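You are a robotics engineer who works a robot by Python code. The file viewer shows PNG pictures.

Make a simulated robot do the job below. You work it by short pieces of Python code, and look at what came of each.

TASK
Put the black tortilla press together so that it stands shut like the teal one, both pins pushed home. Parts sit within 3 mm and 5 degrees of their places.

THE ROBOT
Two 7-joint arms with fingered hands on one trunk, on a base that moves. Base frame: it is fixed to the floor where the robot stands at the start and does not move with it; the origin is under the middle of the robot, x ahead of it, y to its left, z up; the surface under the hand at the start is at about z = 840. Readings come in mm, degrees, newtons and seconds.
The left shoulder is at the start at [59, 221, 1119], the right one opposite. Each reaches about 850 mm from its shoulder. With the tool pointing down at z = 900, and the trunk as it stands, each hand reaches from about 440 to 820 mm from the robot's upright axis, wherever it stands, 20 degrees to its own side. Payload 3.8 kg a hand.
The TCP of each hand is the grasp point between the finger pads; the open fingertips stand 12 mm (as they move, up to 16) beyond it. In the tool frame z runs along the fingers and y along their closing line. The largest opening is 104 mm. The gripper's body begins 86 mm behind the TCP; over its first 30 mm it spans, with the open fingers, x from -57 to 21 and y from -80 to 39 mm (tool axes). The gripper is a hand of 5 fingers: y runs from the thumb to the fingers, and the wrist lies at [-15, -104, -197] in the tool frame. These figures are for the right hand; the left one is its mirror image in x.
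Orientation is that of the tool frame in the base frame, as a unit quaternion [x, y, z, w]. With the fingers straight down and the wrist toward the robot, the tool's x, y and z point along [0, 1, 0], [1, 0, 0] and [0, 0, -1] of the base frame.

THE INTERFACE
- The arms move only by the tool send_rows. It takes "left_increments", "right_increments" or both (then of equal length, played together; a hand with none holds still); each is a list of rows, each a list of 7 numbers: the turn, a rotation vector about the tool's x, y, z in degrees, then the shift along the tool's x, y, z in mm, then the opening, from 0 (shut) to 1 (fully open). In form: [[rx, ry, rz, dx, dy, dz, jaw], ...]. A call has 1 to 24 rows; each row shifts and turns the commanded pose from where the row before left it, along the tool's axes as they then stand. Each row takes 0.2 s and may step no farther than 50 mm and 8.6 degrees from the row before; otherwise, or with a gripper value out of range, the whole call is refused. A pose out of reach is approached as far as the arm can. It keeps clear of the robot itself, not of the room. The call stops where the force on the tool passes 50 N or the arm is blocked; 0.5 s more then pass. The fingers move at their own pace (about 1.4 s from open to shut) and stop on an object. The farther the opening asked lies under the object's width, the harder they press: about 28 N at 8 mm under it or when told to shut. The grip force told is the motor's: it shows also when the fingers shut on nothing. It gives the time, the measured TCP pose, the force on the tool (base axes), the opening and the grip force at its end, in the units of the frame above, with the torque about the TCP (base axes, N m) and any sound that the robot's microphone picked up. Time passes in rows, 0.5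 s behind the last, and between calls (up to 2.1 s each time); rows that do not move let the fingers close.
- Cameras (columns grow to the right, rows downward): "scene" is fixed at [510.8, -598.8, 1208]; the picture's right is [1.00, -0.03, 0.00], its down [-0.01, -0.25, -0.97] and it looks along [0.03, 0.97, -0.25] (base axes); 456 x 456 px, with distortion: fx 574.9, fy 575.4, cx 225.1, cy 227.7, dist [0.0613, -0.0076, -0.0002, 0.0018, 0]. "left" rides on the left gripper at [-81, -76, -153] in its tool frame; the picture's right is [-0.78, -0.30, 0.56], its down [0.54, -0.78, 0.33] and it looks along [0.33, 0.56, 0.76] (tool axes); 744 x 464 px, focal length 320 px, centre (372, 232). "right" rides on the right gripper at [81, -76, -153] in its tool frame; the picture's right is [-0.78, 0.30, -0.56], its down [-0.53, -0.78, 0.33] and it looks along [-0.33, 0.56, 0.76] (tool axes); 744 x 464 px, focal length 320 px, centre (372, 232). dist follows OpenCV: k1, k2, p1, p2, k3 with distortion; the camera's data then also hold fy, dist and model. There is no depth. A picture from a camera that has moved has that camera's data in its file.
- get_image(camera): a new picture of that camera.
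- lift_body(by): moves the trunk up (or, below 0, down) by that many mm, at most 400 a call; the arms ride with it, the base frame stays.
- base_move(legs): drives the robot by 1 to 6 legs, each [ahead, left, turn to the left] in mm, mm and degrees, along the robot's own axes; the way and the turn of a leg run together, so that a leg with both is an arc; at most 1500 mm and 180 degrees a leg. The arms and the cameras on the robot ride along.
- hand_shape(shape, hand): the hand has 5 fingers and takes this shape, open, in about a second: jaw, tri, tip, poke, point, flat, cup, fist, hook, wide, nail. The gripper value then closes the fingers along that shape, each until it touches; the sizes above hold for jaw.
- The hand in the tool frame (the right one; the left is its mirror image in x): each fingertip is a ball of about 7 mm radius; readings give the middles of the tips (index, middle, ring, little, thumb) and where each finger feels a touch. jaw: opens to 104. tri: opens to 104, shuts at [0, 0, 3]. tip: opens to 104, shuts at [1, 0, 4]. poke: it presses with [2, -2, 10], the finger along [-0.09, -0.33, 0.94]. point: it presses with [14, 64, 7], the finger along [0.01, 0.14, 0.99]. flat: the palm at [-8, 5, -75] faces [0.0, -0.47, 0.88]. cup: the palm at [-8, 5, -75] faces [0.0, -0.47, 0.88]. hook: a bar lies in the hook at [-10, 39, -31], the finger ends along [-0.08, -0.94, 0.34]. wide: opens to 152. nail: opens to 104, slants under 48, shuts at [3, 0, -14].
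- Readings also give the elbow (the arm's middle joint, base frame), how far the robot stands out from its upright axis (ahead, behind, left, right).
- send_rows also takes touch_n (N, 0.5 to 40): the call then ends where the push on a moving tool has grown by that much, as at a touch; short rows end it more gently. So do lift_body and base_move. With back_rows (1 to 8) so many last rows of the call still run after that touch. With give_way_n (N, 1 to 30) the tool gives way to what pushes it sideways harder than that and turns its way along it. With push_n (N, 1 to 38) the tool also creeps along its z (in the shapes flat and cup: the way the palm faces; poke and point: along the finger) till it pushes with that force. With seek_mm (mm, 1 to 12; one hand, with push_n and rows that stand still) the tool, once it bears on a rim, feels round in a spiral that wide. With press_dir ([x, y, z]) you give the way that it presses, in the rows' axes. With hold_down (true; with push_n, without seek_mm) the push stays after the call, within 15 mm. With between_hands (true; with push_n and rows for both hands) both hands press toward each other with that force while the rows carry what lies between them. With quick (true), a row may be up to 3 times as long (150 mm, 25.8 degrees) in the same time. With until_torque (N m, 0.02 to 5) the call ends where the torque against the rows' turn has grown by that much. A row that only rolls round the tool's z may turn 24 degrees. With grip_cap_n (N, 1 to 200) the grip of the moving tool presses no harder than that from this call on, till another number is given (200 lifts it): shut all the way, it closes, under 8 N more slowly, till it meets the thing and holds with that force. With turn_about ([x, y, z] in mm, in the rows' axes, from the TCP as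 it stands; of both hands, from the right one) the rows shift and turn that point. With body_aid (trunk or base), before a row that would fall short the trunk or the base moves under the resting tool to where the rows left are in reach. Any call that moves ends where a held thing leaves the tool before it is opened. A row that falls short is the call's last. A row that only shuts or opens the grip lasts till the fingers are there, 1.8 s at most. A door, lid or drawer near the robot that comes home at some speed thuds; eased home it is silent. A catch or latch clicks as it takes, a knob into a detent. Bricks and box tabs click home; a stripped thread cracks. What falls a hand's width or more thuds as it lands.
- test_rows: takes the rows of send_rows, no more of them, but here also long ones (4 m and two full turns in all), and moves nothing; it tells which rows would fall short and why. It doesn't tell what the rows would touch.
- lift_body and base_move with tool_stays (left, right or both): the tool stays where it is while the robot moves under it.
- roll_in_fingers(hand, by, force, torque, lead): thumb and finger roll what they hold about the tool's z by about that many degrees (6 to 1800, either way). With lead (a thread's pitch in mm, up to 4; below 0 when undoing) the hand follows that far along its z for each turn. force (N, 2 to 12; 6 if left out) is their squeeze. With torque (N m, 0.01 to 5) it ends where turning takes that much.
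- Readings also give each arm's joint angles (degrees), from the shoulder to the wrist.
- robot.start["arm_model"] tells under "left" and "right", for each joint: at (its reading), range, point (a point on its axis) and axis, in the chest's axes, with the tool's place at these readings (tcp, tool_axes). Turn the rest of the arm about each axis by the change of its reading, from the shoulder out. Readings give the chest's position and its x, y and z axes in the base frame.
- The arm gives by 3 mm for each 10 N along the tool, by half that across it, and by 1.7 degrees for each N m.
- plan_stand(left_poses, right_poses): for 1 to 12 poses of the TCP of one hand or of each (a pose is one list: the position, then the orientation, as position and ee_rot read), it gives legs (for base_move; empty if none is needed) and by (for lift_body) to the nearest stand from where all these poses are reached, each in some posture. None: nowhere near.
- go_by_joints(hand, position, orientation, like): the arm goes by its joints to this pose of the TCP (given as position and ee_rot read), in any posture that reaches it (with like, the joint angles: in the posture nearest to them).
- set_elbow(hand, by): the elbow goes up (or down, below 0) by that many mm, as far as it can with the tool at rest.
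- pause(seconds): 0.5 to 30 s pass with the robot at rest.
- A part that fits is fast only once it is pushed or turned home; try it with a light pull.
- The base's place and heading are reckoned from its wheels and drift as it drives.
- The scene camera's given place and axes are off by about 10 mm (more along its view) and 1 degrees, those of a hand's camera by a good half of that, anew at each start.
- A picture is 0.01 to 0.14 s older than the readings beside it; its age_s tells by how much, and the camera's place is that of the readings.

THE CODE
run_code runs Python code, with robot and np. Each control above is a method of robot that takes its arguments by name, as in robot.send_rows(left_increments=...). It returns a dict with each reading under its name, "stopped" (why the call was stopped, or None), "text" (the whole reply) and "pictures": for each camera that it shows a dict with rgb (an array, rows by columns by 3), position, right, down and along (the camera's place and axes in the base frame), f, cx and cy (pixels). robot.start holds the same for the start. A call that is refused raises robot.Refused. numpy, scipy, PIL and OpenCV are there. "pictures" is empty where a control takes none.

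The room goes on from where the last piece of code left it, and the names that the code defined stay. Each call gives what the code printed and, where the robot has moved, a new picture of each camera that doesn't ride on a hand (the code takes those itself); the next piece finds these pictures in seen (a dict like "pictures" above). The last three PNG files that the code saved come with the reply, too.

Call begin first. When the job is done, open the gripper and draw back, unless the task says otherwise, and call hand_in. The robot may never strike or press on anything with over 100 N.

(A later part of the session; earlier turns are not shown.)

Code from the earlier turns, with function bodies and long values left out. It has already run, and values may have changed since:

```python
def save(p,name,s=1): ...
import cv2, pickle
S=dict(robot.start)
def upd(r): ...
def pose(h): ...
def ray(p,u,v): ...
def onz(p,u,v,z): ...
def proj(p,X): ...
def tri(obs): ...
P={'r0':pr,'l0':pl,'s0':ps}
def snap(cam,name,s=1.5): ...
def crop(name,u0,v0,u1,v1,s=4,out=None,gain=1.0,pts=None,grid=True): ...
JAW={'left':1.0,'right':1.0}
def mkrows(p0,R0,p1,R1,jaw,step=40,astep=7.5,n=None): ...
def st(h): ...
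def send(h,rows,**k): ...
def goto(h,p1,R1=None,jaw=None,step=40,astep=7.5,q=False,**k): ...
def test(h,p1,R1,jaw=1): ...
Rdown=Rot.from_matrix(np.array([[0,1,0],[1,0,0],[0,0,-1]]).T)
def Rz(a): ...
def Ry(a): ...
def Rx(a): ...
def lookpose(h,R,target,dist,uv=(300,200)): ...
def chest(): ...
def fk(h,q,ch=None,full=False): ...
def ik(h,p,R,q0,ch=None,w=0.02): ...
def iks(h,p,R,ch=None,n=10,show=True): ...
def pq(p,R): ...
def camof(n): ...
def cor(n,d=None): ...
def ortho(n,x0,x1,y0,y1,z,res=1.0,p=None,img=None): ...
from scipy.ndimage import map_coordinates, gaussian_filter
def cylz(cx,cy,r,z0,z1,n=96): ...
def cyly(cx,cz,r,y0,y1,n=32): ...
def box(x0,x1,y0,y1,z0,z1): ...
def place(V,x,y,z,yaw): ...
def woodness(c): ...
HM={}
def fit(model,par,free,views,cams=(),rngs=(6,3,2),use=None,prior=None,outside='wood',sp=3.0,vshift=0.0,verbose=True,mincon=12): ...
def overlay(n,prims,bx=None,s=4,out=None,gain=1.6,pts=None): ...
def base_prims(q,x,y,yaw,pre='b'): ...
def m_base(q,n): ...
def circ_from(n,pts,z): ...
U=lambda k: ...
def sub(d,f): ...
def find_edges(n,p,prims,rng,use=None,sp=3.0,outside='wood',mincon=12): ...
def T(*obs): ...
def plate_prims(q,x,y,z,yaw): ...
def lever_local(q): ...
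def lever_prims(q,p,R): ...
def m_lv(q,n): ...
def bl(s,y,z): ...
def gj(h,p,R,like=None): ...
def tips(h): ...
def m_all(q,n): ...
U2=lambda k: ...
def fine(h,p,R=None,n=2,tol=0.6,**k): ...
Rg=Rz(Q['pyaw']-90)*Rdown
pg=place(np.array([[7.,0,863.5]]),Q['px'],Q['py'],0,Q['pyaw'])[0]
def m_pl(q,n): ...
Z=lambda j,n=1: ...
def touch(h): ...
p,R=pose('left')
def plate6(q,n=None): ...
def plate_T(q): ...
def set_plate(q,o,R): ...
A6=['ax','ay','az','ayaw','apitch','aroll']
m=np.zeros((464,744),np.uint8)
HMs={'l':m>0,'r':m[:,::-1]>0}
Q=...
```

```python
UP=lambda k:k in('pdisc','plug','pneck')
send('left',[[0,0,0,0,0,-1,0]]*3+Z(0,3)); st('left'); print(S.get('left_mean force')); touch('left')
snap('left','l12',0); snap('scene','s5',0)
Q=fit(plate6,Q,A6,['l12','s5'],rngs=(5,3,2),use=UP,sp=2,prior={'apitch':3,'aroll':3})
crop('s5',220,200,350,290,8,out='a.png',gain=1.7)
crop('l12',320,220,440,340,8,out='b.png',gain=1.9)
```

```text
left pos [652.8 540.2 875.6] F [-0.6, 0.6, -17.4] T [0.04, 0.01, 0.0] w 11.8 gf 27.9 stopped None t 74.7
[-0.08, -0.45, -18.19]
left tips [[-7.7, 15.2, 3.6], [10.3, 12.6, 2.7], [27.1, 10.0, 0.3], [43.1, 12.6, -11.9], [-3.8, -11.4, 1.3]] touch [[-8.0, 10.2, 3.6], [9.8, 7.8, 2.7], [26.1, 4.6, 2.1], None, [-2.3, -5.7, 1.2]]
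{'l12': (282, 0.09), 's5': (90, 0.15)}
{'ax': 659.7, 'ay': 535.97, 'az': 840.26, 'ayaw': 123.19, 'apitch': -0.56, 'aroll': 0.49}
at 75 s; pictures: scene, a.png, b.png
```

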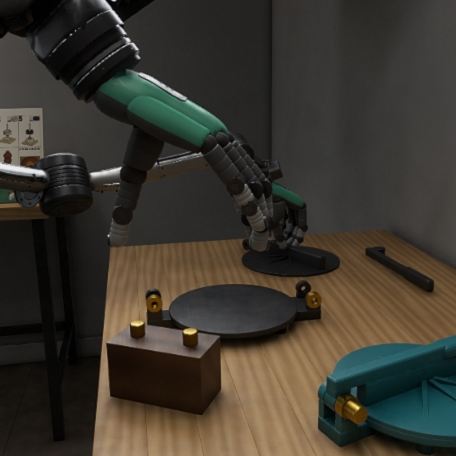

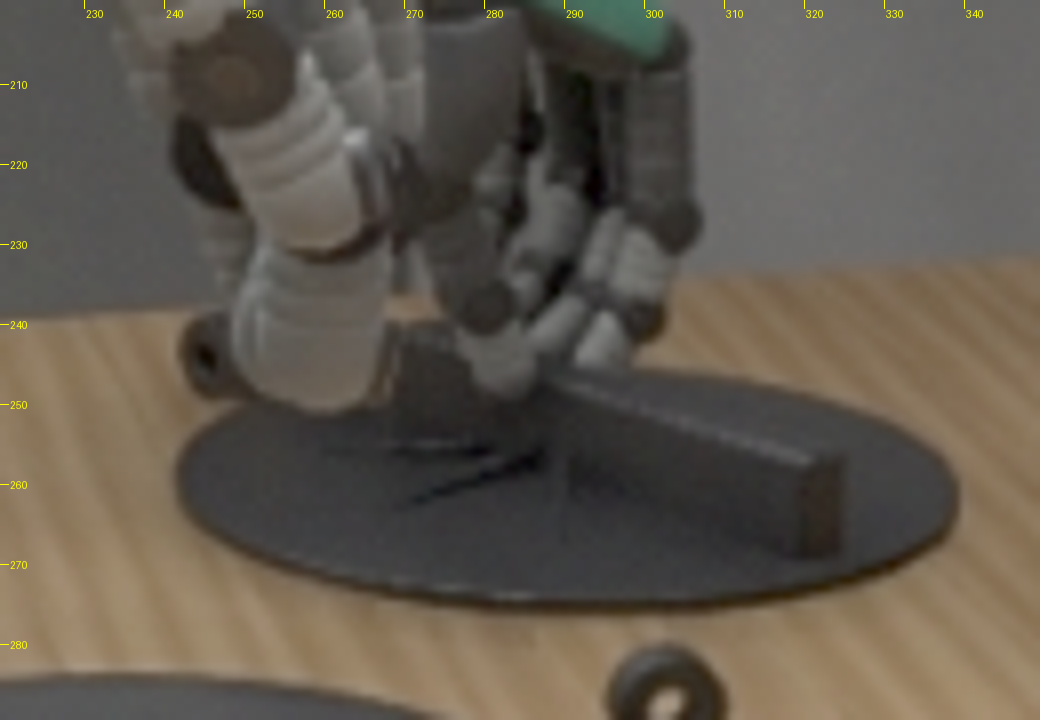

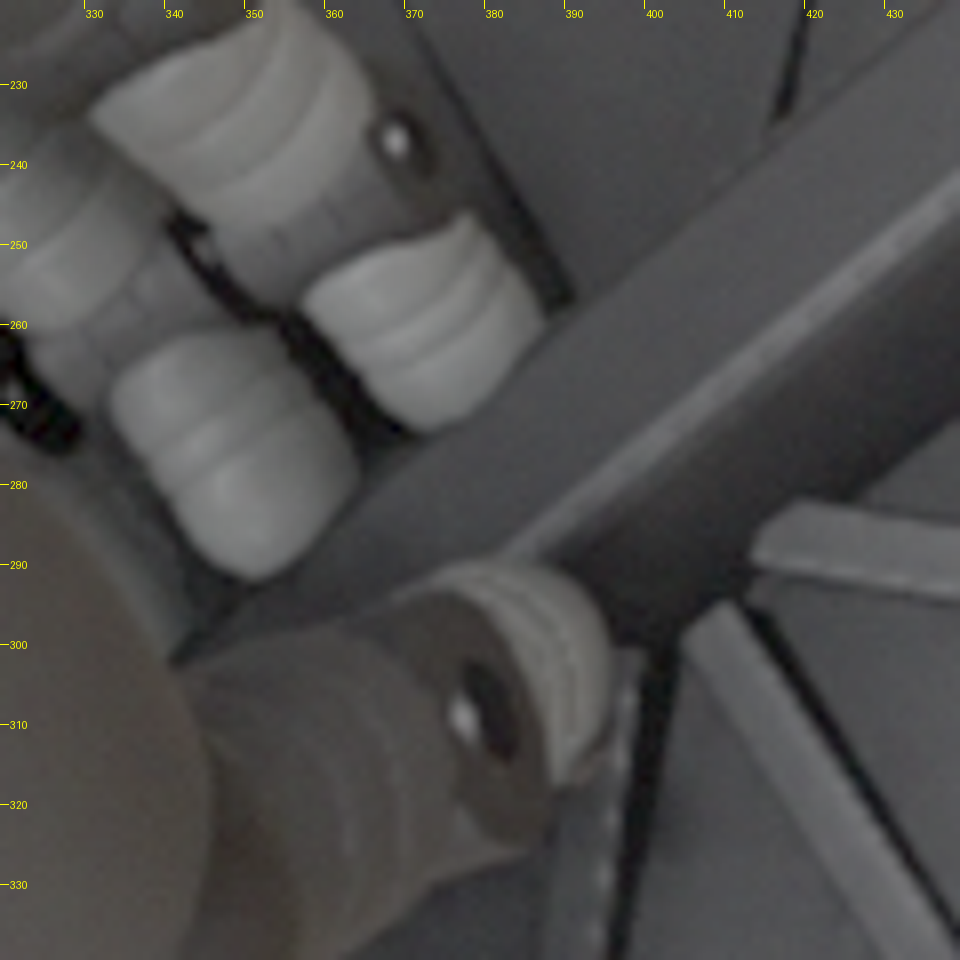

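```python
overlay('l12',plate6(Q),bx=(300,150,560,360),out='a.png',s=4,pts=tips('left'))
overlay('s5',plate6(Q),bx=(220,220,350,290),out='b.png',s=8,pts=tips('left'))
overlay('s0',m_pl(Q,0),bx=(220,220,350,290),out='c.png',s=8)
print(tips('left'))
```

```text
[[669.8 540.1 871.9]
 [659.5 555.  872.9]
 [649.7 568.9 875.5]
 [645.  584.3 887.8]
 [644.3 531.7 874.3]]
at 75 s; pictures: a.png, b.png, c.png
```

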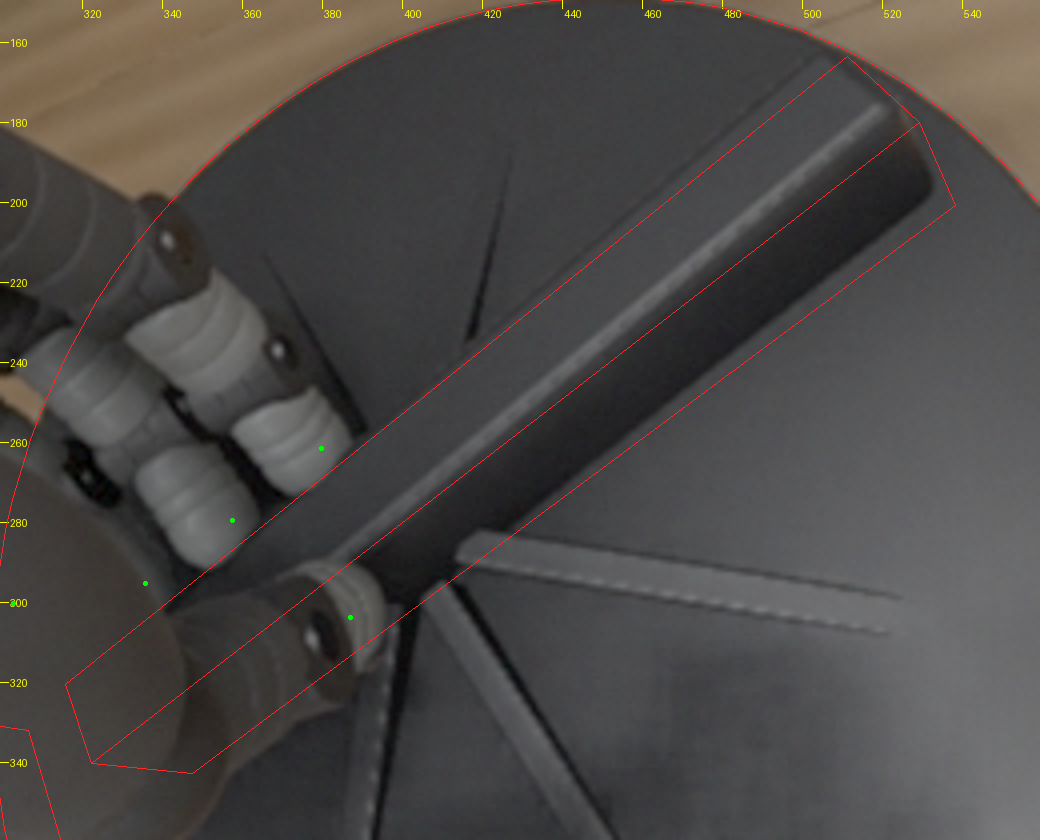

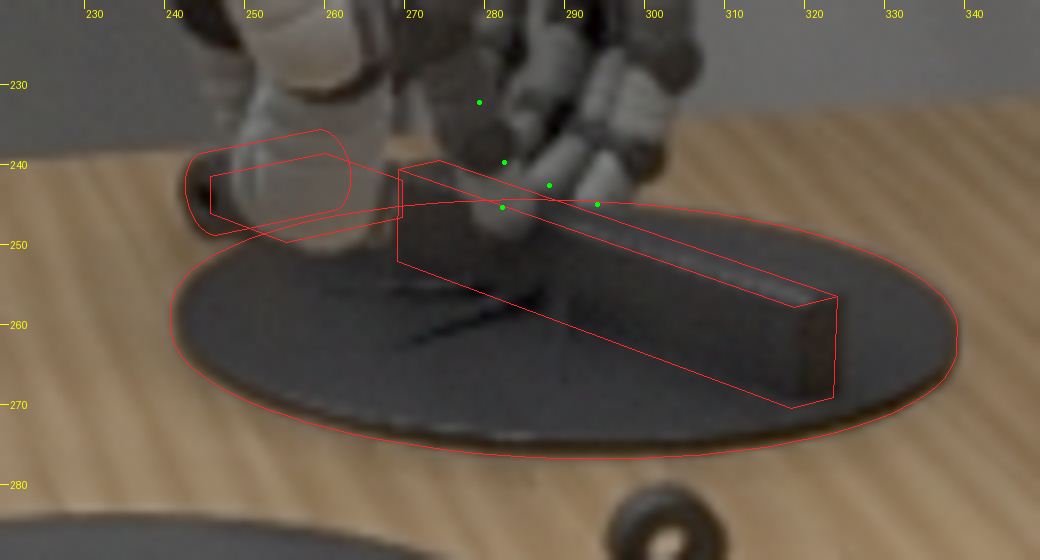

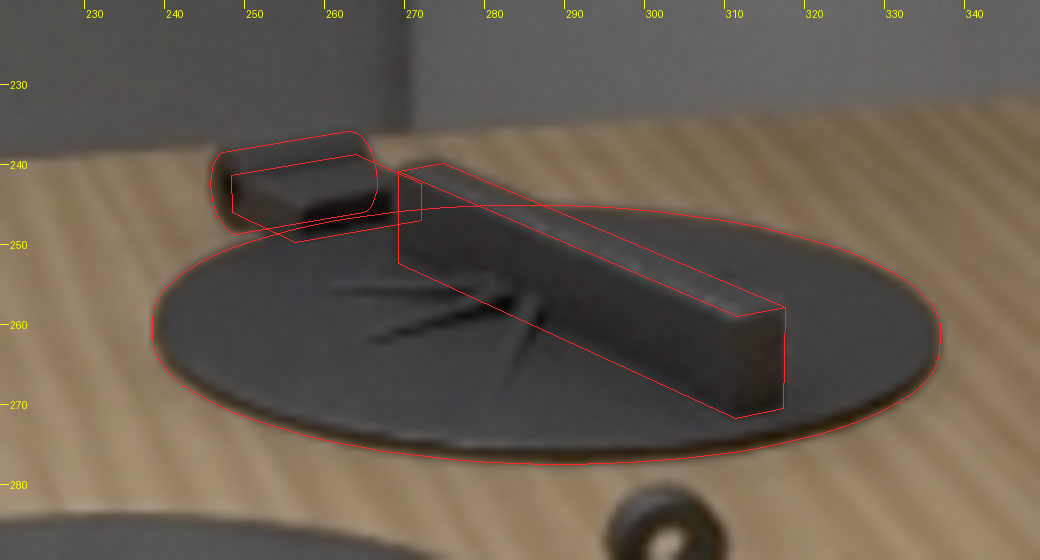

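```python
send('left',[[0,0,0,0,0,1.8,0]]*3+Z(0,2)); st('left')
send('left',Z(.2)+Z(.3)+Z(.4,2)); st('left')
p,R=pose('left'); goto('left',p+[0,0,45],step=15)
upd(robot.hand_shape(shape='tri',hand='left')); JAW['left']=1; send('left',Z(.6)+Z(.4,2))
snap('left','l13',0); snap('scene','s6',0); Q['rh']=32.5
Q.update(az=840,apitch=0,aroll=0,ayaw=124.5)
Q=fit(plate6,Q,['ax','ay','ayaw'],['l13','s6'],rngs=(6,4,2),use=UP,sp=2)
overlay('l13',plate6(Q),out='a.png',s=3)
```

```text
left pos [651.9 541.3 885.8] F [-1.4, 0.9, 0.0] T [0.03, -0.01, -0.03] w 0.0 gf 0.2 stopped stopped in row 2 (left hand): the held thing left the tool; the commanded pose is now the measured one t 75.5
left pos [651.6 541.2 885.3] F [0.0, -0.3, 1.0] T [-0.01, -0.01, -0.03] w 38.7 gf 0.0 stopped None t 77.9
left pos [651.5 541.2 931.4] F [-0.1, -0.9, -0.4] T [-0.03, -0.02, -0.02] w 39.0 gf 0.0 stopped None t 79.1
   err [-0.1  0.   1.1] ang 0.0
{'l13': (339, 0.15), 's6': (96, 0.17)}
{'ax': 661.82, 'ay': 535.06, 'ayaw': 124.67}
at 82 s; pictures: scene, a.png
```

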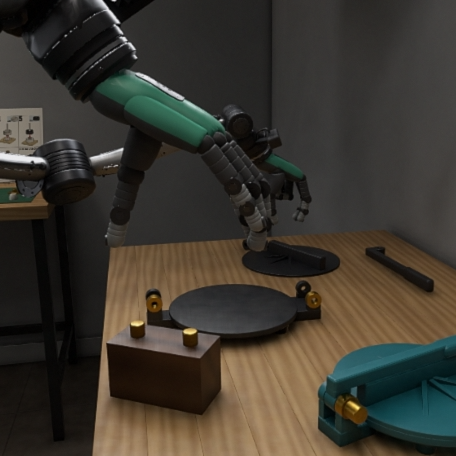

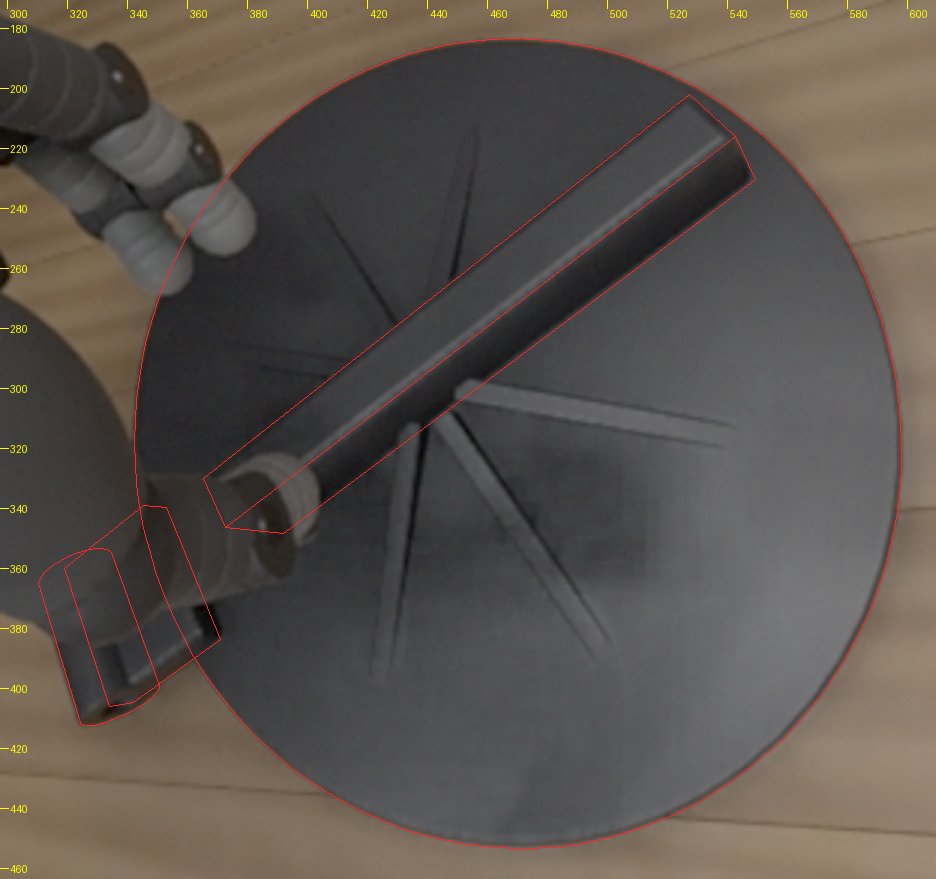

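```python
o,Rp=plate_T(Q); Rg=Rz(Q['ayaw']-90)*Rdown; pg=o+Rp.apply([8,0,23.5])
goto('left',pg+[0,0,22],Rg,step=15); fine('left',pg+[0,0,22],Rg)
goto('left',pg,Rg,step=4,touch_n=3)
send('left',Z(.3)+Z(.2)+Z(.14)); send('left',Z(.08)+Z(0.0,3)); st('left'); touch('left')
for i in range(4):
    send('left',[[0,0,0,0,0,-1,0]]*2+Z(0,3)); print(S['left_position'],S.get('left_mean force'),S['left_torque'],S['left_width'],S['left_gripper_force'])
touch('left')
snap('left','l14',0); snap('scene','s7',0)
Q=fit(plate6,Q,A6,['l14','s7'],rngs=(5,3,2),use=UP,sp=2,prior={'apitch':3,'aroll':3})
```

```text
left pos [657.6 541.8 885.7] F [-0.6, -0.2, 0.4] T [0.0, -0.04, 0.0] w 41.4 gf 0.0 stopped None t 83.7
   err [0.3 0.2 0.2] ang 0.7
left pos [658.2 541.9 884.6] F [-0.3, 1.2, 0.0] T [0.0, 0.0, 0.01] w 41.4 gf 0.1 stopped None t 84.8
   err [ 0.9  0.3 -0.9] ang 0.55
left pos [658.  541.3 865.5] F [0.4, -1.1, 3.0] T [0.02, -0.12, -0.02] w 41.4 gf 0.1 stopped None t 86.3
   err [ 0.7 -0.3  2. ] ang 0.4
left pos [656.2 540.3 865.8] F [-2.5, -1.8, 4.3] T [0.0, -0.03, 0.03] w 13.7 gf 27.7 stopped None t 88.9
left tips [[-8.6, 11.7, 2.5], [11.1, 10.7, 1.8], [25.5, -4.2, -65.3], [36.9, -5.3, -70.0], [-0.5, -13.7, 2.7]] touch [[-7.4, 8.5, 4.6], [10.8, 7.1, 1.3], None, None, [0.5, -8.8, 2.4]]
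[656.1, 540.2, 864.9] [-1.61, -2.17, 1.22] [-0.03, -0.05, -0.02] 13.7 27.8
[656.0, 540.2, 865.0] [-1.07, -2.75, -2.04] [0.06, -0.04, -0.03] 13.6 27.5
[656.0, 540.4, 865.1] [-0.66, -2.62, -4.53] [-0.02, -0.02, -0.07] 13.7 28.0
[656.0, 540.4, 865.4] [-1.42, -2.62, -8.41] [0.0, -0.01, -0.01] 13.6 28.1
left tips [[-8.1, 11.8, 2.9], [10.0, 10.8, 2.1], [25.5, -4.2, -65.3], [36.9, -5.3, -70.0], [-1.3, -14.1, 1.3]] touch [[-8.4, 7.0, 2.1], [10.6, 6.7, 1.9], None, None, [0.5, -9.1, 2.4]]
{'l14': (306, 0.12), 's7': (90, 0.17)}
{'ax': 660.45, 'ay': 534.77, 'az': 840.45, 'ayaw': 124.92, 'apitch': -0.62, 'aroll': -0.04}
at 93 s; pictures: scene
```

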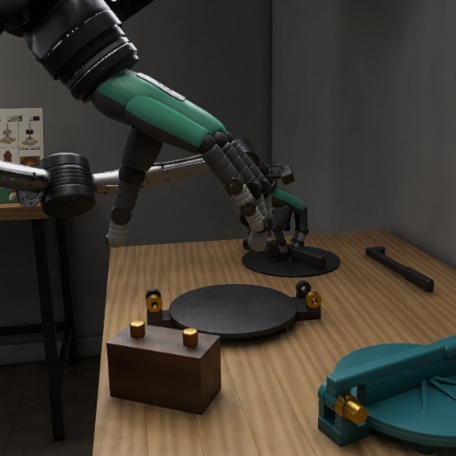

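```python
for i in range(5):
    send('left',[[0,0,0,0,0,-1,0]]*2+Z(0,3)); print(S['left_position'],S.get('left_mean force'),S['left_torque'],S['left_width'],S['left_gripper_force'])
touch('left')
snap('left','l15',0); snap('scene','s8',0)
Q=fit(plate6,Q,A6,['l15','s8'],rngs=(5,3,2),use=UP,sp=2,prior={'apitch':3,'aroll':3})
```

```text
[658.6, 541.9, 868.2] [-1.04, -1.54, -11.47] [0.02, -0.04, -0.05] 13.4 28.2
[658.3, 542.8, 867.5] [-0.29, -0.17, -17.44] [-0.03, -0.03, 0.02] 13.0 28.2
[658.3, 542.5, 869.0] [-0.25, -0.21, -17.74] [0.04, -0.03, -0.02] 12.3 27.6
[658.0, 542.9, 870.7] [0.13, 0.11, -17.8] [0.01, 0.0, -0.01] 12.2 28.3
[660.0, 542.8, 872.2] [-0.44, -0.16, -18.03] [0.04, 0.01, 0.0] 12.2 28.0
left tips [[-7.7, 13.1, 3.0], [9.7, 12.8, 2.8], [25.5, -4.2, -65.3], [36.9, -5.3, -70.0], [-0.4, -12.6, 2.4]] touch [[-7.9, 7.6, 2.6], [11.5, 8.6, 2.8], None, None, [-1.6, -8.0, 2.5]]
{'l15': (310, 0.13), 's8': (90, 0.27)}
{'ax': 663.37, 'ay': 538.75, 'az': 839.78, 'ayaw': 125.98, 'apitch': -0.62, 'aroll': 0.32}
at 99 s; pictures: scene
```

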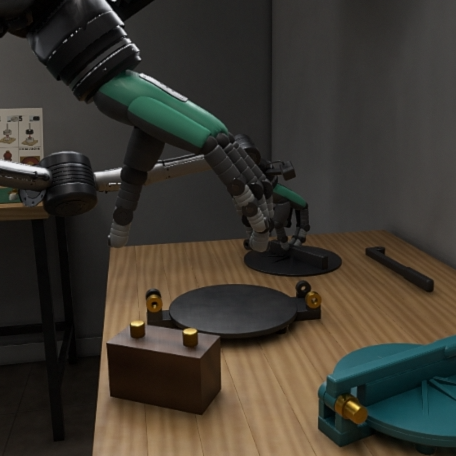

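```python
def Fm(h):
    send(h,Z(JAW[h],3)); return np.array(S.get(h+'_mean force'))
def setforce(h,target,k=2.2,n=4,tol=1.0):
    for i in range(n):
        f=Fm(h)[2]
        if abs(f-target)<tol: break
        p,R=pose(h); d=R.inv().apply([0,0,float(np.clip((f-target)/k,-6,6))])
        send(h,[[0,0,0,*(d/2),JAW[h]]]*2)
    print(h,'Fz',f,pose(h)[0])
setforce('left',0)
send('left',Z(.2)+Z(.26,2)); st('left')
o,Rp=plate_T(Q); Rg=Rz(Q['ayaw']-90)*Rdown; pg=o+Rp.apply([8,0,0]); pg[2]=865.5
goto('left',pg,Rg,step=3,touch_n=3)
send('left',Z(.2)+Z(.14)); send('left',Z(.08)+Z(0.0,3)); st('left'); touch('left')
setforce('left',-15.5,k=2.0,n=5)
```

```text
left Fz -1.45 [657.3 541.6 871.5]
left pos [658.  541.2 870.2] F [0.4, 0.6, -0.3] T [-0.03, 0.01, -0.02] w 27.4 gf 0.0 stopped None t 105.7
left pos [657.5 546.5 865.2] F [-0.2, 0.8, 0.5] T [-0.01, -0.03, 0.02] w 27.4 gf 0.2 stopped None t 106.6
   err [-1.2  1.3 -0.3] ang 0.0
left pos [656.1 544.9 864.8] F [-1.7, -2.2, 0.0] T [-0.03, 0.0, -0.04] w 14.0 gf 28.4 stopped None t 109.1
left tips [[-7.4, 13.1, 2.6], [8.0, 13.0, 2.3], [25.3, -3.6, -66.3], [37.3, -5.2, -69.8], [-0.3, -11.5, 1.8]] touch [[-6.8, 9.6, 2.5], [7.8, 8.3, 3.3], None, None, [-0.3, -7.5, 2.6]]
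left Fz -14.87 [658.5 546.6 867.5]
at 112 s; pictures: scene
```

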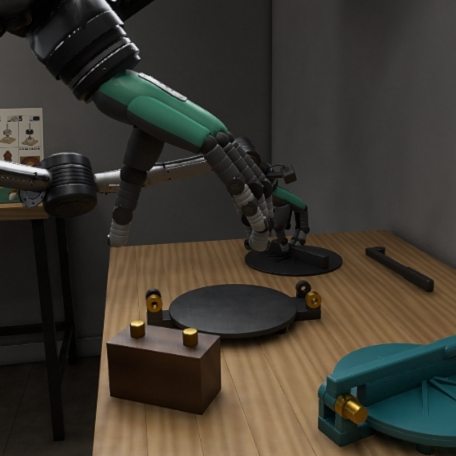

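```python
def rel_move(h,dp,dyaw,n,**k):
    p,R=pose(h); rows=mkrows(p,R,p+np.array(dp,float),Rz(dyaw)*R,JAW[h],n=n); r=send(h,rows+Z(JAW[h],3),**k); st(h); print('   mean',S.get(h+'_mean force')); return r
def inhand(h):
    p,R=pose(h); o,Rp=plate_T(Q); return R.inv().apply(o-p),R.inv()*Rp
def track(h,IH,name,scene=True,rngs=(10,6,3,2)):
    global Q
    p,R=pose(h); set_plate(Q,p+R.apply(IH[0]),R*IH[1]); snap(h,name,0); v=[name]
    if scene: snap('scene','s'+name,0); v.append('s'+name)
    Q=fit(plate6,Q,A6,v,rngs=rngs,use=UP,sp=2,prior={'apitch':2,'aroll':2})
    IH=inhand(h); print('in hand',IH[0],(Rdown*IH[1]).as_euler('ZYX',degrees=True)); return IH
IH=track('left',inhand('left'),'l16')
rel_move('left',[-25,-8,0],-25,10)
IH=track('left',IH,'l17'); touch('left'); overlay('l17',plate6(Q),out='a.png',s=2.5)
```

```text
{'l16': (319, 0.14), 'sl16': (92, 0.38)}
{'ax': 665.91, 'ay': 539.91, 'az': 839.54, 'ayaw': 126.23, 'apitch': -0.57, 'aroll': 0.18}
in hand [-9.8  2.  28. ] [90.4 -0.5  0.3]
left pos [634.  539.  869.2] F [0.7, 0.2, -13.6] T [0.05, -0.03, 0.15] w 12.7 gf 28.2 stopped None t 115.3
   mean [0.4, -0.24, -14.37]
{'l17': (304, 0.1), 'sl17': (90, 0.14)}
{'ax': 640.97, 'ay': 529.67, 'az': 840.24, 'ayaw': 102.74, 'apitch': -0.47, 'aroll': 0.21}
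in hand [-10.6   5.1  28.9] [91.7 -0.2  0.2]
left tips [[-7.5, 14.8, 4.6], [9.5, 12.1, 1.9], [25.3, -3.6, -66.3], [37.3, -5.2, -69.8], [-3.0, -11.2, 2.2]] touch [[-8.3, 10.8, 4.1], [9.0, 7.0, 2.2], None, None, [-1.2, -6.3, 2.1]]
at 115 s; pictures: scene, a.png
```

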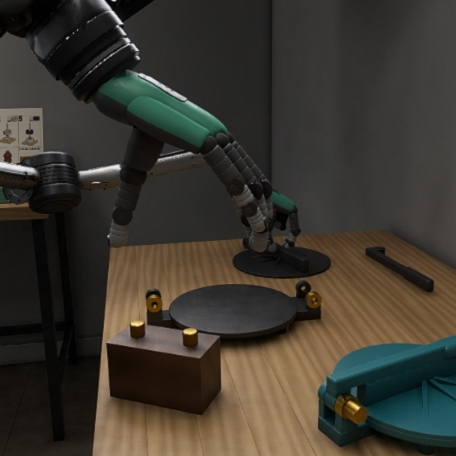

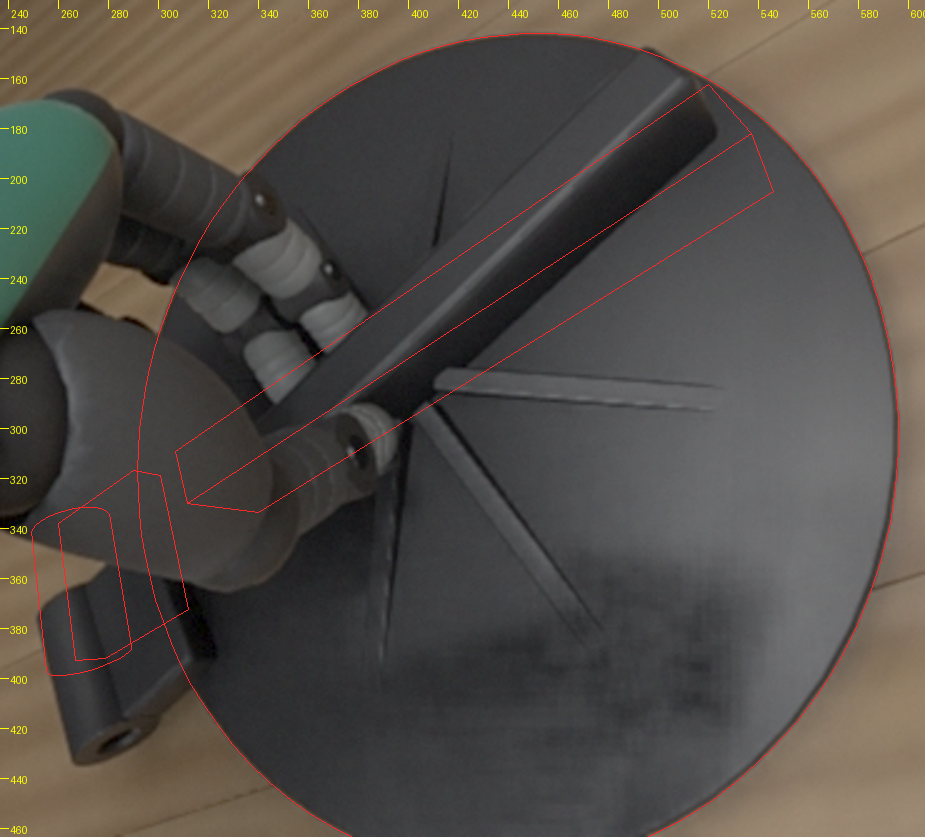

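```python
def yawsearch(name,span=25):
    img=gaussian_filter(np.log(P[name]['rgb'].astype(float).mean(2)+12),1.0); gy,gx=np.gradient(img); p=cor(name); best=[]
    for dy in np.arange(-span,span+.1,.5):
        q=dict(Q);q['ayaw']+=dy;o,R=plate_T(q);sc=0
        segs=[([-90,y,z],[-20,y,z]) for y,z in((-7,Q['rh']),(7,Q['rh']),(7,5),(-7,5))]+[([92,y,15],[125,y,15]) for y in(-20,20)]
        for a,b in segs:
            X=o+R.apply(np.linspace(a,b,25));uv=proj(p,X);d=uv[-1]-uv[0];d/=np.linalg.norm(d)
            sc+=abs(np.mean(map_coordinates(gx,uv.T[::-1],order=1)*d[1]-map_coordinates(gy,uv.T[::-1],order=1)*d[0]))
        best.append((sc,dy))
    return max(best)[1]
def track(h,IH,name,scene=True,rngs=(10,6,3,2)):
    global Q
    p,R=pose(h); set_plate(Q,p+R.apply(IH[0]),R*IH[1]); snap(h,name,0); v=[name]
    if scene: snap('scene','s'+name,0); v.append('s'+name)
    Q=fit(plate6,Q,['ax','ay','az','apitch','aroll'],v,rngs=rngs[:3],use=lambda k:k=='pdisc',sp=3,prior={'apitch':2,'aroll':2},verbose=False)
    Q['ayaw']+=yawsearch(name)
    Q=fit(plate6,Q,A6,v,rngs=(3,2,2),use=UP,sp=2,prior={'apitch':2,'aroll':2})
    IH=inhand(h); print('in hand',IH[0],(Rdown*IH[1]).as_euler('ZYX',degrees=True)); return IH
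IH=track('left',IH,'l17')
send('left',[[0,0,0,0,0,-1,0]])
rel_move('left',[-30,-8,0],-30,14)
IH=track('left',IH,'l18'); touch('left'); overlay('l18',plate6(Q),out='a.png',s=2.5)
```

```text
{'l17': (352, 0.11), 'sl17': (92, 0.21)}
{'ax': 640.98, 'ay': 529.66, 'az': 840.27, 'ayaw': 113.88, 'apitch': -0.62, 'aroll': 0.08}
in hand [-10.6   5.1  28.9] [102.8  -0.4   0.1]
left pos [602.8 529.5 874.7] F [0.1, 0.6, -14.5] T [-0.04, 0.0, -0.01] w 11.7 gf 27.8 stopped None t 120.3
   mean [0.05, 0.26, -14.85]
{'l18': (310, 0.11), 'sl18': (99, 0.2)}
{'ax': 600.63, 'ay': 523.26, 'az': 839.83, 'ayaw': 64.41, 'apitch': -0.49, 'aroll': -0.06}
in hand [-6.5 -0.  34.9] [83.5 -0.6 -0. ]
left tips [[-8.7, 12.1, 3.6], [6.9, 13.9, 2.8], [25.3, -3.6, -66.3], [37.3, -5.2, -69.8], [4.5, -12.1, 2.7]] touch [[-7.8, 7.4, 2.7], [7.7, 10.3, 2.9], None, None, [3.5, -6.6, 2.4]]
at 120 s; pictures: scene, a.png
```

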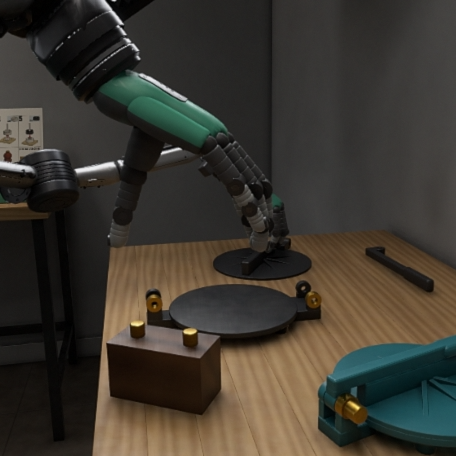

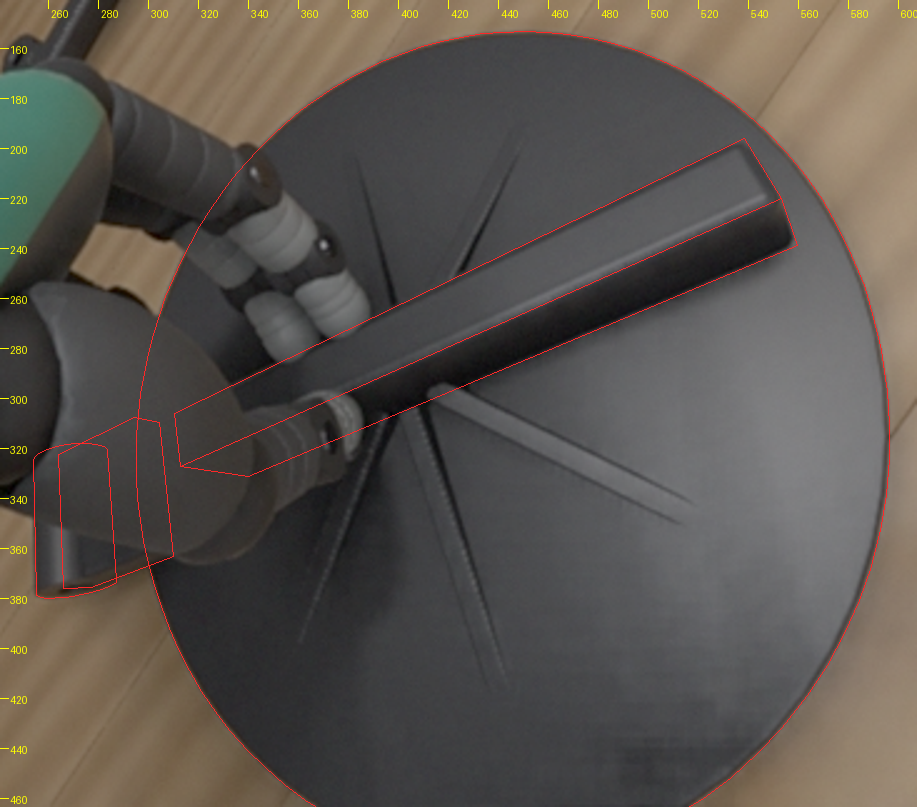

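```python
def regrip_center():
    setforce('left',0,tol=2)
    send('left',Z(.2)+Z(.28,2))
    o,Rp=plate_T(Q); Rg=Rz(Q['ayaw']-90)*Rdown; pg=o+Rp.apply([8,0,0]); pg[2]=865.5
    goto('left',pg,Rg,step=3,astep=2,touch_n=3)
    send('left',Z(.2)+Z(.14)); send('left',Z(.08)+Z(0.0,3)); st('left'); touch('left')
    setforce('left',-14.5,k=2.0,n=5)
regrip_center()
IH=track('left',inhand('left'),'l19')
rel_move('left',[-35,-22,-1],-30,14)
IH=track('left',IH,'l20'); touch('left'); overlay('l20',plate6(Q),out='a.png',s=2.5); print(S['left_joint angles'])
```

```text
left Fz 1.8 [602.7 527.7 882.4]
left pos [605.2 527.8 879.3] F [1.2, 0.3, 1.5] T [0.02, 0.0, 0.0] w 11.9 gf 0.1 stopped stopped in row 3 (left hand): the force on the tool changed by as much as was asked; the commanded pose now lies on the row's line, as far along as the tool got t 137.0
   err [ 1.1 -2.7 13.8] ang 5.6
left pos [603.7 527.9 882.5] F [-0.3, -1.1, 3.9] T [-0.04, 0.02, 0.03] w 0.1 gf 28.0 stopped None t 144.3
left tips [[-6.2, -0.8, 0.6], [9.0, -6.9, -2.5], [25.4, -7.5, -61.8], [36.5, -7.7, -67.2], [0.9, 13.4, -4.9]] touch [[-7.3, 1.0, 4.1], None, None, None, None]
left Fz -0.32 [604.6 527.8 910.2]
{'l19': (312, 0.12), 'sl19': (100, 0.24)}
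{'ax': 596.17, 'ay': 523.11, 'az': 839.88, 'ayaw': 62.98, 'apitch': -0.31, 'aroll': -0.08}
in hand [-7.5 -7.5 70.2] [83.1 -0.   0.9]
left pos [570.4 506.5 908.5] F [-0.4, -0.3, 0.3] T [-0.03, -0.01, 0.03] w 0.1 gf 28.0 stopped None t 155.4
   mean [-0.53, 0.04, 0.06]
{'l20': (49, 0.73), 'sl20': (47, 0.28)}
{'ax': 558.52, 'ay': 508.24, 'az': 839.76, 'ayaw': 53.16, 'apitch': 8.43, 'aroll': 3.11}
in hand [ -8.2 -10.1  68.6] [103.3   8.4   4. ]
left tips [[-6.0, -1.5, 1.0], [10.1, -7.1, -3.6], [24.5, -4.2, -66.1], [36.8, -5.1, -71.3], [1.3, 15.1, -6.2]] touch [[-4.2, 3.0, -0.6], None, None, None, None]
[66.6, 55.7, -24.1, 49.6, 86.7, -89.9, -67.5]
at 155 s; pictures: scene, a.png
```

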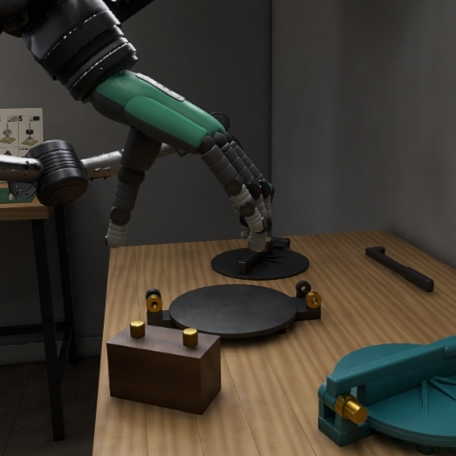

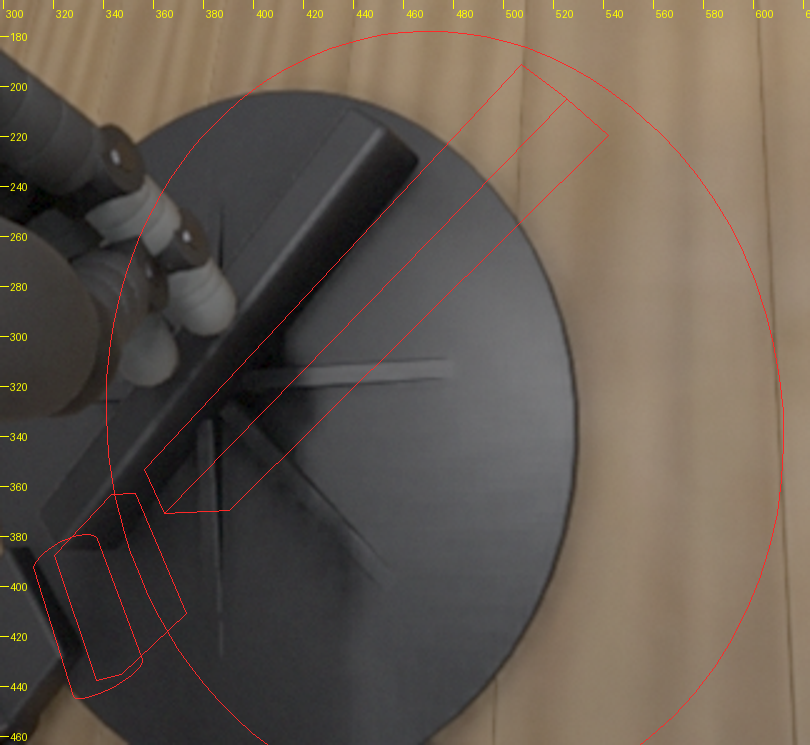

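```python
Q.update(ax=596.17,ay=523.11,az=840,ayaw=62.98,apitch=0,aroll=0)
send('left',Z(.4,4)); send('left',Z(.4,2)); print(S['left_fingertips'])
def grip_center():
    o,Rp=plate_T(Q); Rg=Rz(Q['ayaw']-90)*Rdown; pg=o+Rp.apply([8,0,0]); pg[2]=865.5
    goto('left',pg+[0,0,25],Rg,step=15,astep=5,q=True); fine('left',pg+[0,0,25],Rg,n=1)
    goto('left',pg,Rg,step=4,astep=2,touch_n=3)
    assert pose('left')[0][2]<868
    send('left',Z(.3)+Z(.2)+Z(.14)); send('left',Z(.08)+Z(0.0,3)); st('left'); touch('left')
    assert S['left_width']>10
grip_center()
send('left',[[0,0,0,0,0,-1,0]]*4); print(Fm('left'))
IH=track('left',inhand('left'),'l19')
rel_move('left',[-33,-20,0],-30,14)
IH=track('left',IH,'l20'); touch('left'); overlay('l20',plate6(Q),out='a.png',s=2.5); print(S['left_joint angles'])
```

```text
[[-6.4, 0.9, -2.7], [9.9, -2.5, -8.1], [24.5, -7.5, -55.0], [36.0, -7.6, -61.9], [0.1, 12.7, -8.5]]
left pos [599.7 530.8 890.8] F [0.4, -0.4, 0.1] T [-0.03, 0.02, 0.0] w 13.9 gf 0.2 stopped None t 163.7
   err [-0.1  0.6  0.3] ang 0.05
left pos [599.7 529.8 877.8] F [1.3, 0.0, 1.2] T [0.0, -0.01, 0.03] w 14.1 gf 0.1 stopped stopped in row 5 (left hand): the force on the tool changed by as much as was asked; the commanded pose now lies on the row's line, as far along as the tool got t 165.4
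   err [-0.1 -0.4 12.3] ang 0.0
Traceback (most recent call last):
  File "code37", line 11, in <module>
    grip_center()
    ~~~~~~~~~~~^^
  File "code37", line 8, in grip_center
    assert pose('left')[0][2]<868
           ^^^^^^^^^^^^^^^^^^^^^^
AssertionError
at 165 s; pictures: scene
```

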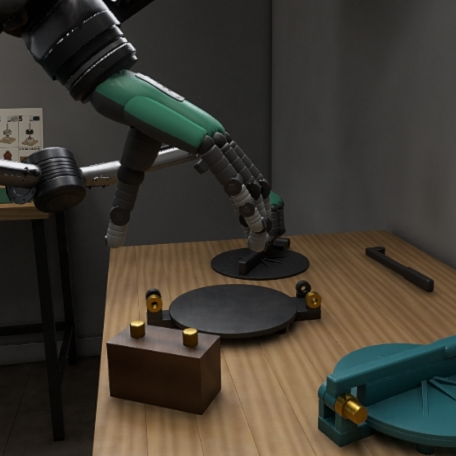

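```python
p,R=pose('left'); goto('left',p+[0,0,60],step=15)
send('left',Z(1.0,8)); print(S['left_fingertips'],S['left_width'])
if S['left_width']<90:
    upd(robot.hand_shape(shape='flat',hand='left')); print(S['left_fingertips'],S['left_width'])
    upd(robot.hand_shape(shape='tri',hand='left')); print(S['left_fingertips'],S['left_width'])
snap('left','l21')
```

```text
left pos [599.8 528.6 939.8] F [0.2, 0.4, 0.0] T [-0.01, -0.01, -0.01] w 14.1 gf 0.1 stopped None t 168.7
   err [ 0.1 -1.2  2. ] ang 0.0
[[-9.4, 59.0, 3.3], [8.4, 58.5, 3.3], [24.5, -7.5, -55.0], [36.0, -7.6, -61.9], [0.1, -59.1, 2.1]] 100.7
at 172 s; pictures: scene, l21.png
```

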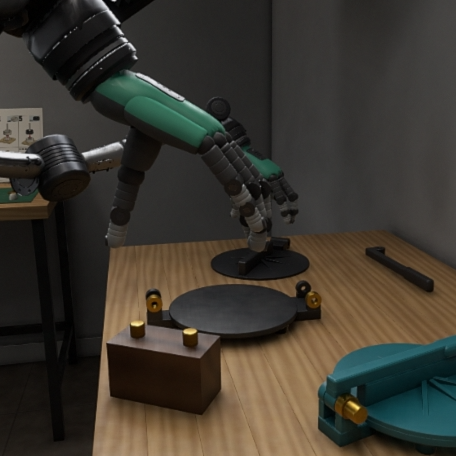

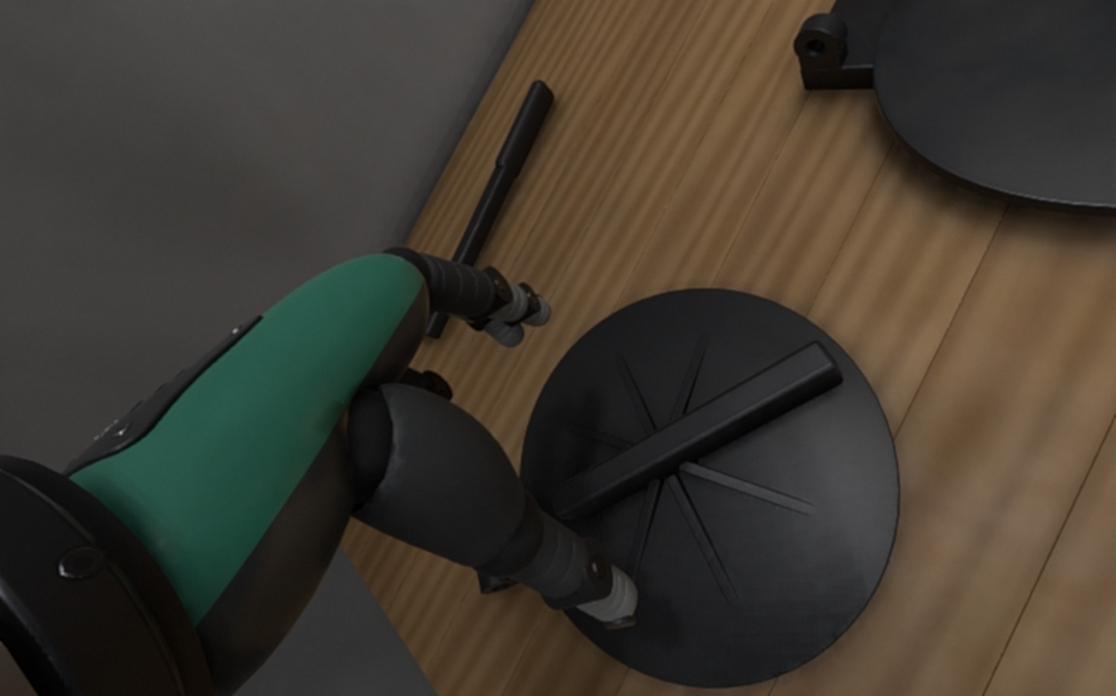

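```python
for n,pts in (('l5',[(340,563),(1030,690)]),('r8',[(0,645),(880,595)]),('l0',[(690,665),(1116,420),(520,480)])):
    print(n,[onz(cor(n),u/1.5,v/1.5,840) for u,v in pts])
print('back',[onz(cor('r8'),u/1.5,v/1.5,840) for u,v in ((100,125),(740,82))])
print('leg foot l5',onz(cor('l5'),470/1.5,627/1.5,0),'r7',onz(cor('r7'),280/1.5,643/1.5,0),onz(cor('r7'),695/1.5,617/1.5,0))
print('robot bit',onz(cor('l5'),830/1.5,688/1.5,200),onz(cor('l0'),1040/1.5,615/1.5,200))
crop('r7',0,360,620,464,2,out='a.png',gain=2.2)
crop('l5',180,340,744,464,2,out='b.png',gain=2.2)
```

```text
l5 [array([272.9, 655.5, 840. ]), array([353.3, 131.2, 840. ])]
r8 [array([302.8, 401.8, 840. ]), array([ 384.3, -188.9,  840. ])]
l0 [array([282.9, 586.6, 840. ]), array([330.6, 227.8, 840. ]), array([515.8, 708.7, 840. ])]
back [array([931.1, 760.7, 840. ]), array([1049.6, -176.5,  840. ])]
leg foot l5 [ -46.1 1197.9    0. ] r7 [324.5 626.3   0. ] [ 444.2 -209.4    0. ]
robot bit [181.7 276.8 200. ] [169.8 283.9 200. ]
at 172 s; pictures: a.png, b.png
```

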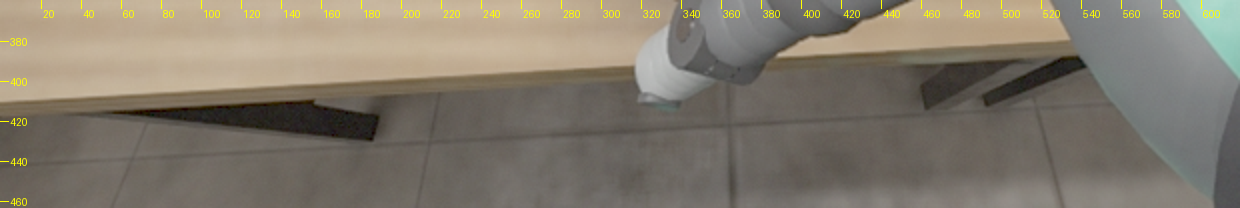

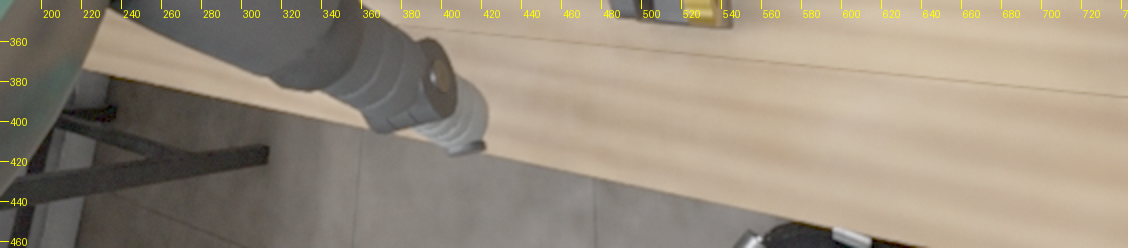

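```python
c,C=chest(); print(c,C[:,0])
RR=Rz(97.8)*Rdown; RL=Rz(-82.2)*Rdown
for dy in (250,300):
    ch=(np.array([20.5,dy,1126]),C); print('==',dy)
    for nm,h,p,R in (('R0','right',[470,462,858],RR),('R1','right',[470,244,900],RR),('L0','left',[570,476,858],RL),('L1','left',[570,258,900],RL)):
        o=iks(h,p,R,ch,n=8,show=False); print(nm,[(x[0].round().tolist(),round(x[1])) for x in o[:3]])
o=iks('right',[430,-40,1080],RR)
```

```text
[  21.2    0.5 1124.7] [ 1.   0.  -0.2]
== 250
R0 [([93.0, -2.0, -92.0, 65.0, -74.0, 55.0, 142.0], 21), ([84.0, -3.0, -79.0, 65.0, 92.0, -63.0, -36.0], 20)]
R1 [([74.0, 33.0, -62.0, 97.0, 94.0, -77.0, -41.0], 38), ([88.0, 37.0, -79.0, 97.0, -75.0, 66.0, 137.0], 35), ([62.0, 24.0, -44.0, 97.0, 81.0, -90.0, -41.0], 25)]
L0 [([80.0, 51.0, -70.0, 75.0, -70.0, 73.0, 115.0], 42), ([72.0, 48.0, -57.0, 76.0, 102.0, -78.0, -63.0], 37)]
L1 [([75.0, 22.0, -54.0, 77.0, 83.0, -78.0, -39.0], 37), ([88.0, 28.0, -76.0, 77.0, -80.0, 66.0, 141.0], 31), ([64.0, 12.0, -34.0, 77.0, 65.0, -91.0, -42.0], 24)]
== 300
R0 [([94.0, 8.0, -94.0, 76.0, -73.0, 53.0, 142.0], 30), ([79.0, 6.0, -74.0, 76.0, 87.0, -67.0, -36.0], 29)]
R1 [([89.0, 45.0, -80.0, 100.0, -71.0, 67.0, 132.0], 40), ([72.0, 40.0, -59.0, 100.0, 97.0, -79.0, -45.0], 36), ([60.0, 32.0, -42.0, 100.0, 86.0, -90.0, -45.0], 25)]
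L0 [([84.0, 48.0, -77.0, 78.0, -69.0, 68.0, 121.0], 47), ([69.0, 43.0, -54.0, 78.0, 96.0, -78.0, -57.0], 37), ([53.0, 24.0, -18.0, 78.0, 68.0, -98.0, -60.0], 17)]
L1 [([79.0, 17.0, -61.0, 73.0, 85.0, -74.0, -36.0], 40), ([99.0, 21.0, -92.0, 73.0, -69.0, 57.0, 142.0], 30), ([66.0, 5.0, -36.0, 73.0, 62.0, -88.0, -40.0], 27)]
  q [122.3  44.3 -90.6 102.1 -48.   71.9 140.3] margin 32 elbow [ 273.1 -403.3 1204.8]
  q [100.1  40.5 -63.6 102.1 116.2 -84.4 -31. ] margin 31 elbow [ 299.6 -390.1 1131.7]
  q [-35.2 140.   61.9 102.1 -28.5  62.3 127.2] margin 7 elbow [ 241.  -388.2 1277.5]
at 172 s; pictures: none, as the robot has not moved
```

```python
gj('right',[430,-40,1080],RR,[100,40,-64,102,116,-84,-31])
snap('right','r12',0); crop('r12',0,0,744,464,1.6,out='a.png',gain=1.8,pts=[[x,y,z] for x,y,z in((300,0,0),(300,300,0),(300,-300,0),(0,300,0),(300,0,250),(300,300,250),(200,0,840))])
```

```text
right pos [ 430.   -39.9 1078.2] F [-1.0, 0.1, 0.3] T [0.04, -0.02, -0.01] w 98.7 gf 0.0 stopped None t 177.1
  q [98.1, 39.5, -61.0, 102.0, 114.6, -86.0, -30.1] [301.1, -387.2, 1124.3]
at 177 s; pictures: scene, a.png
```

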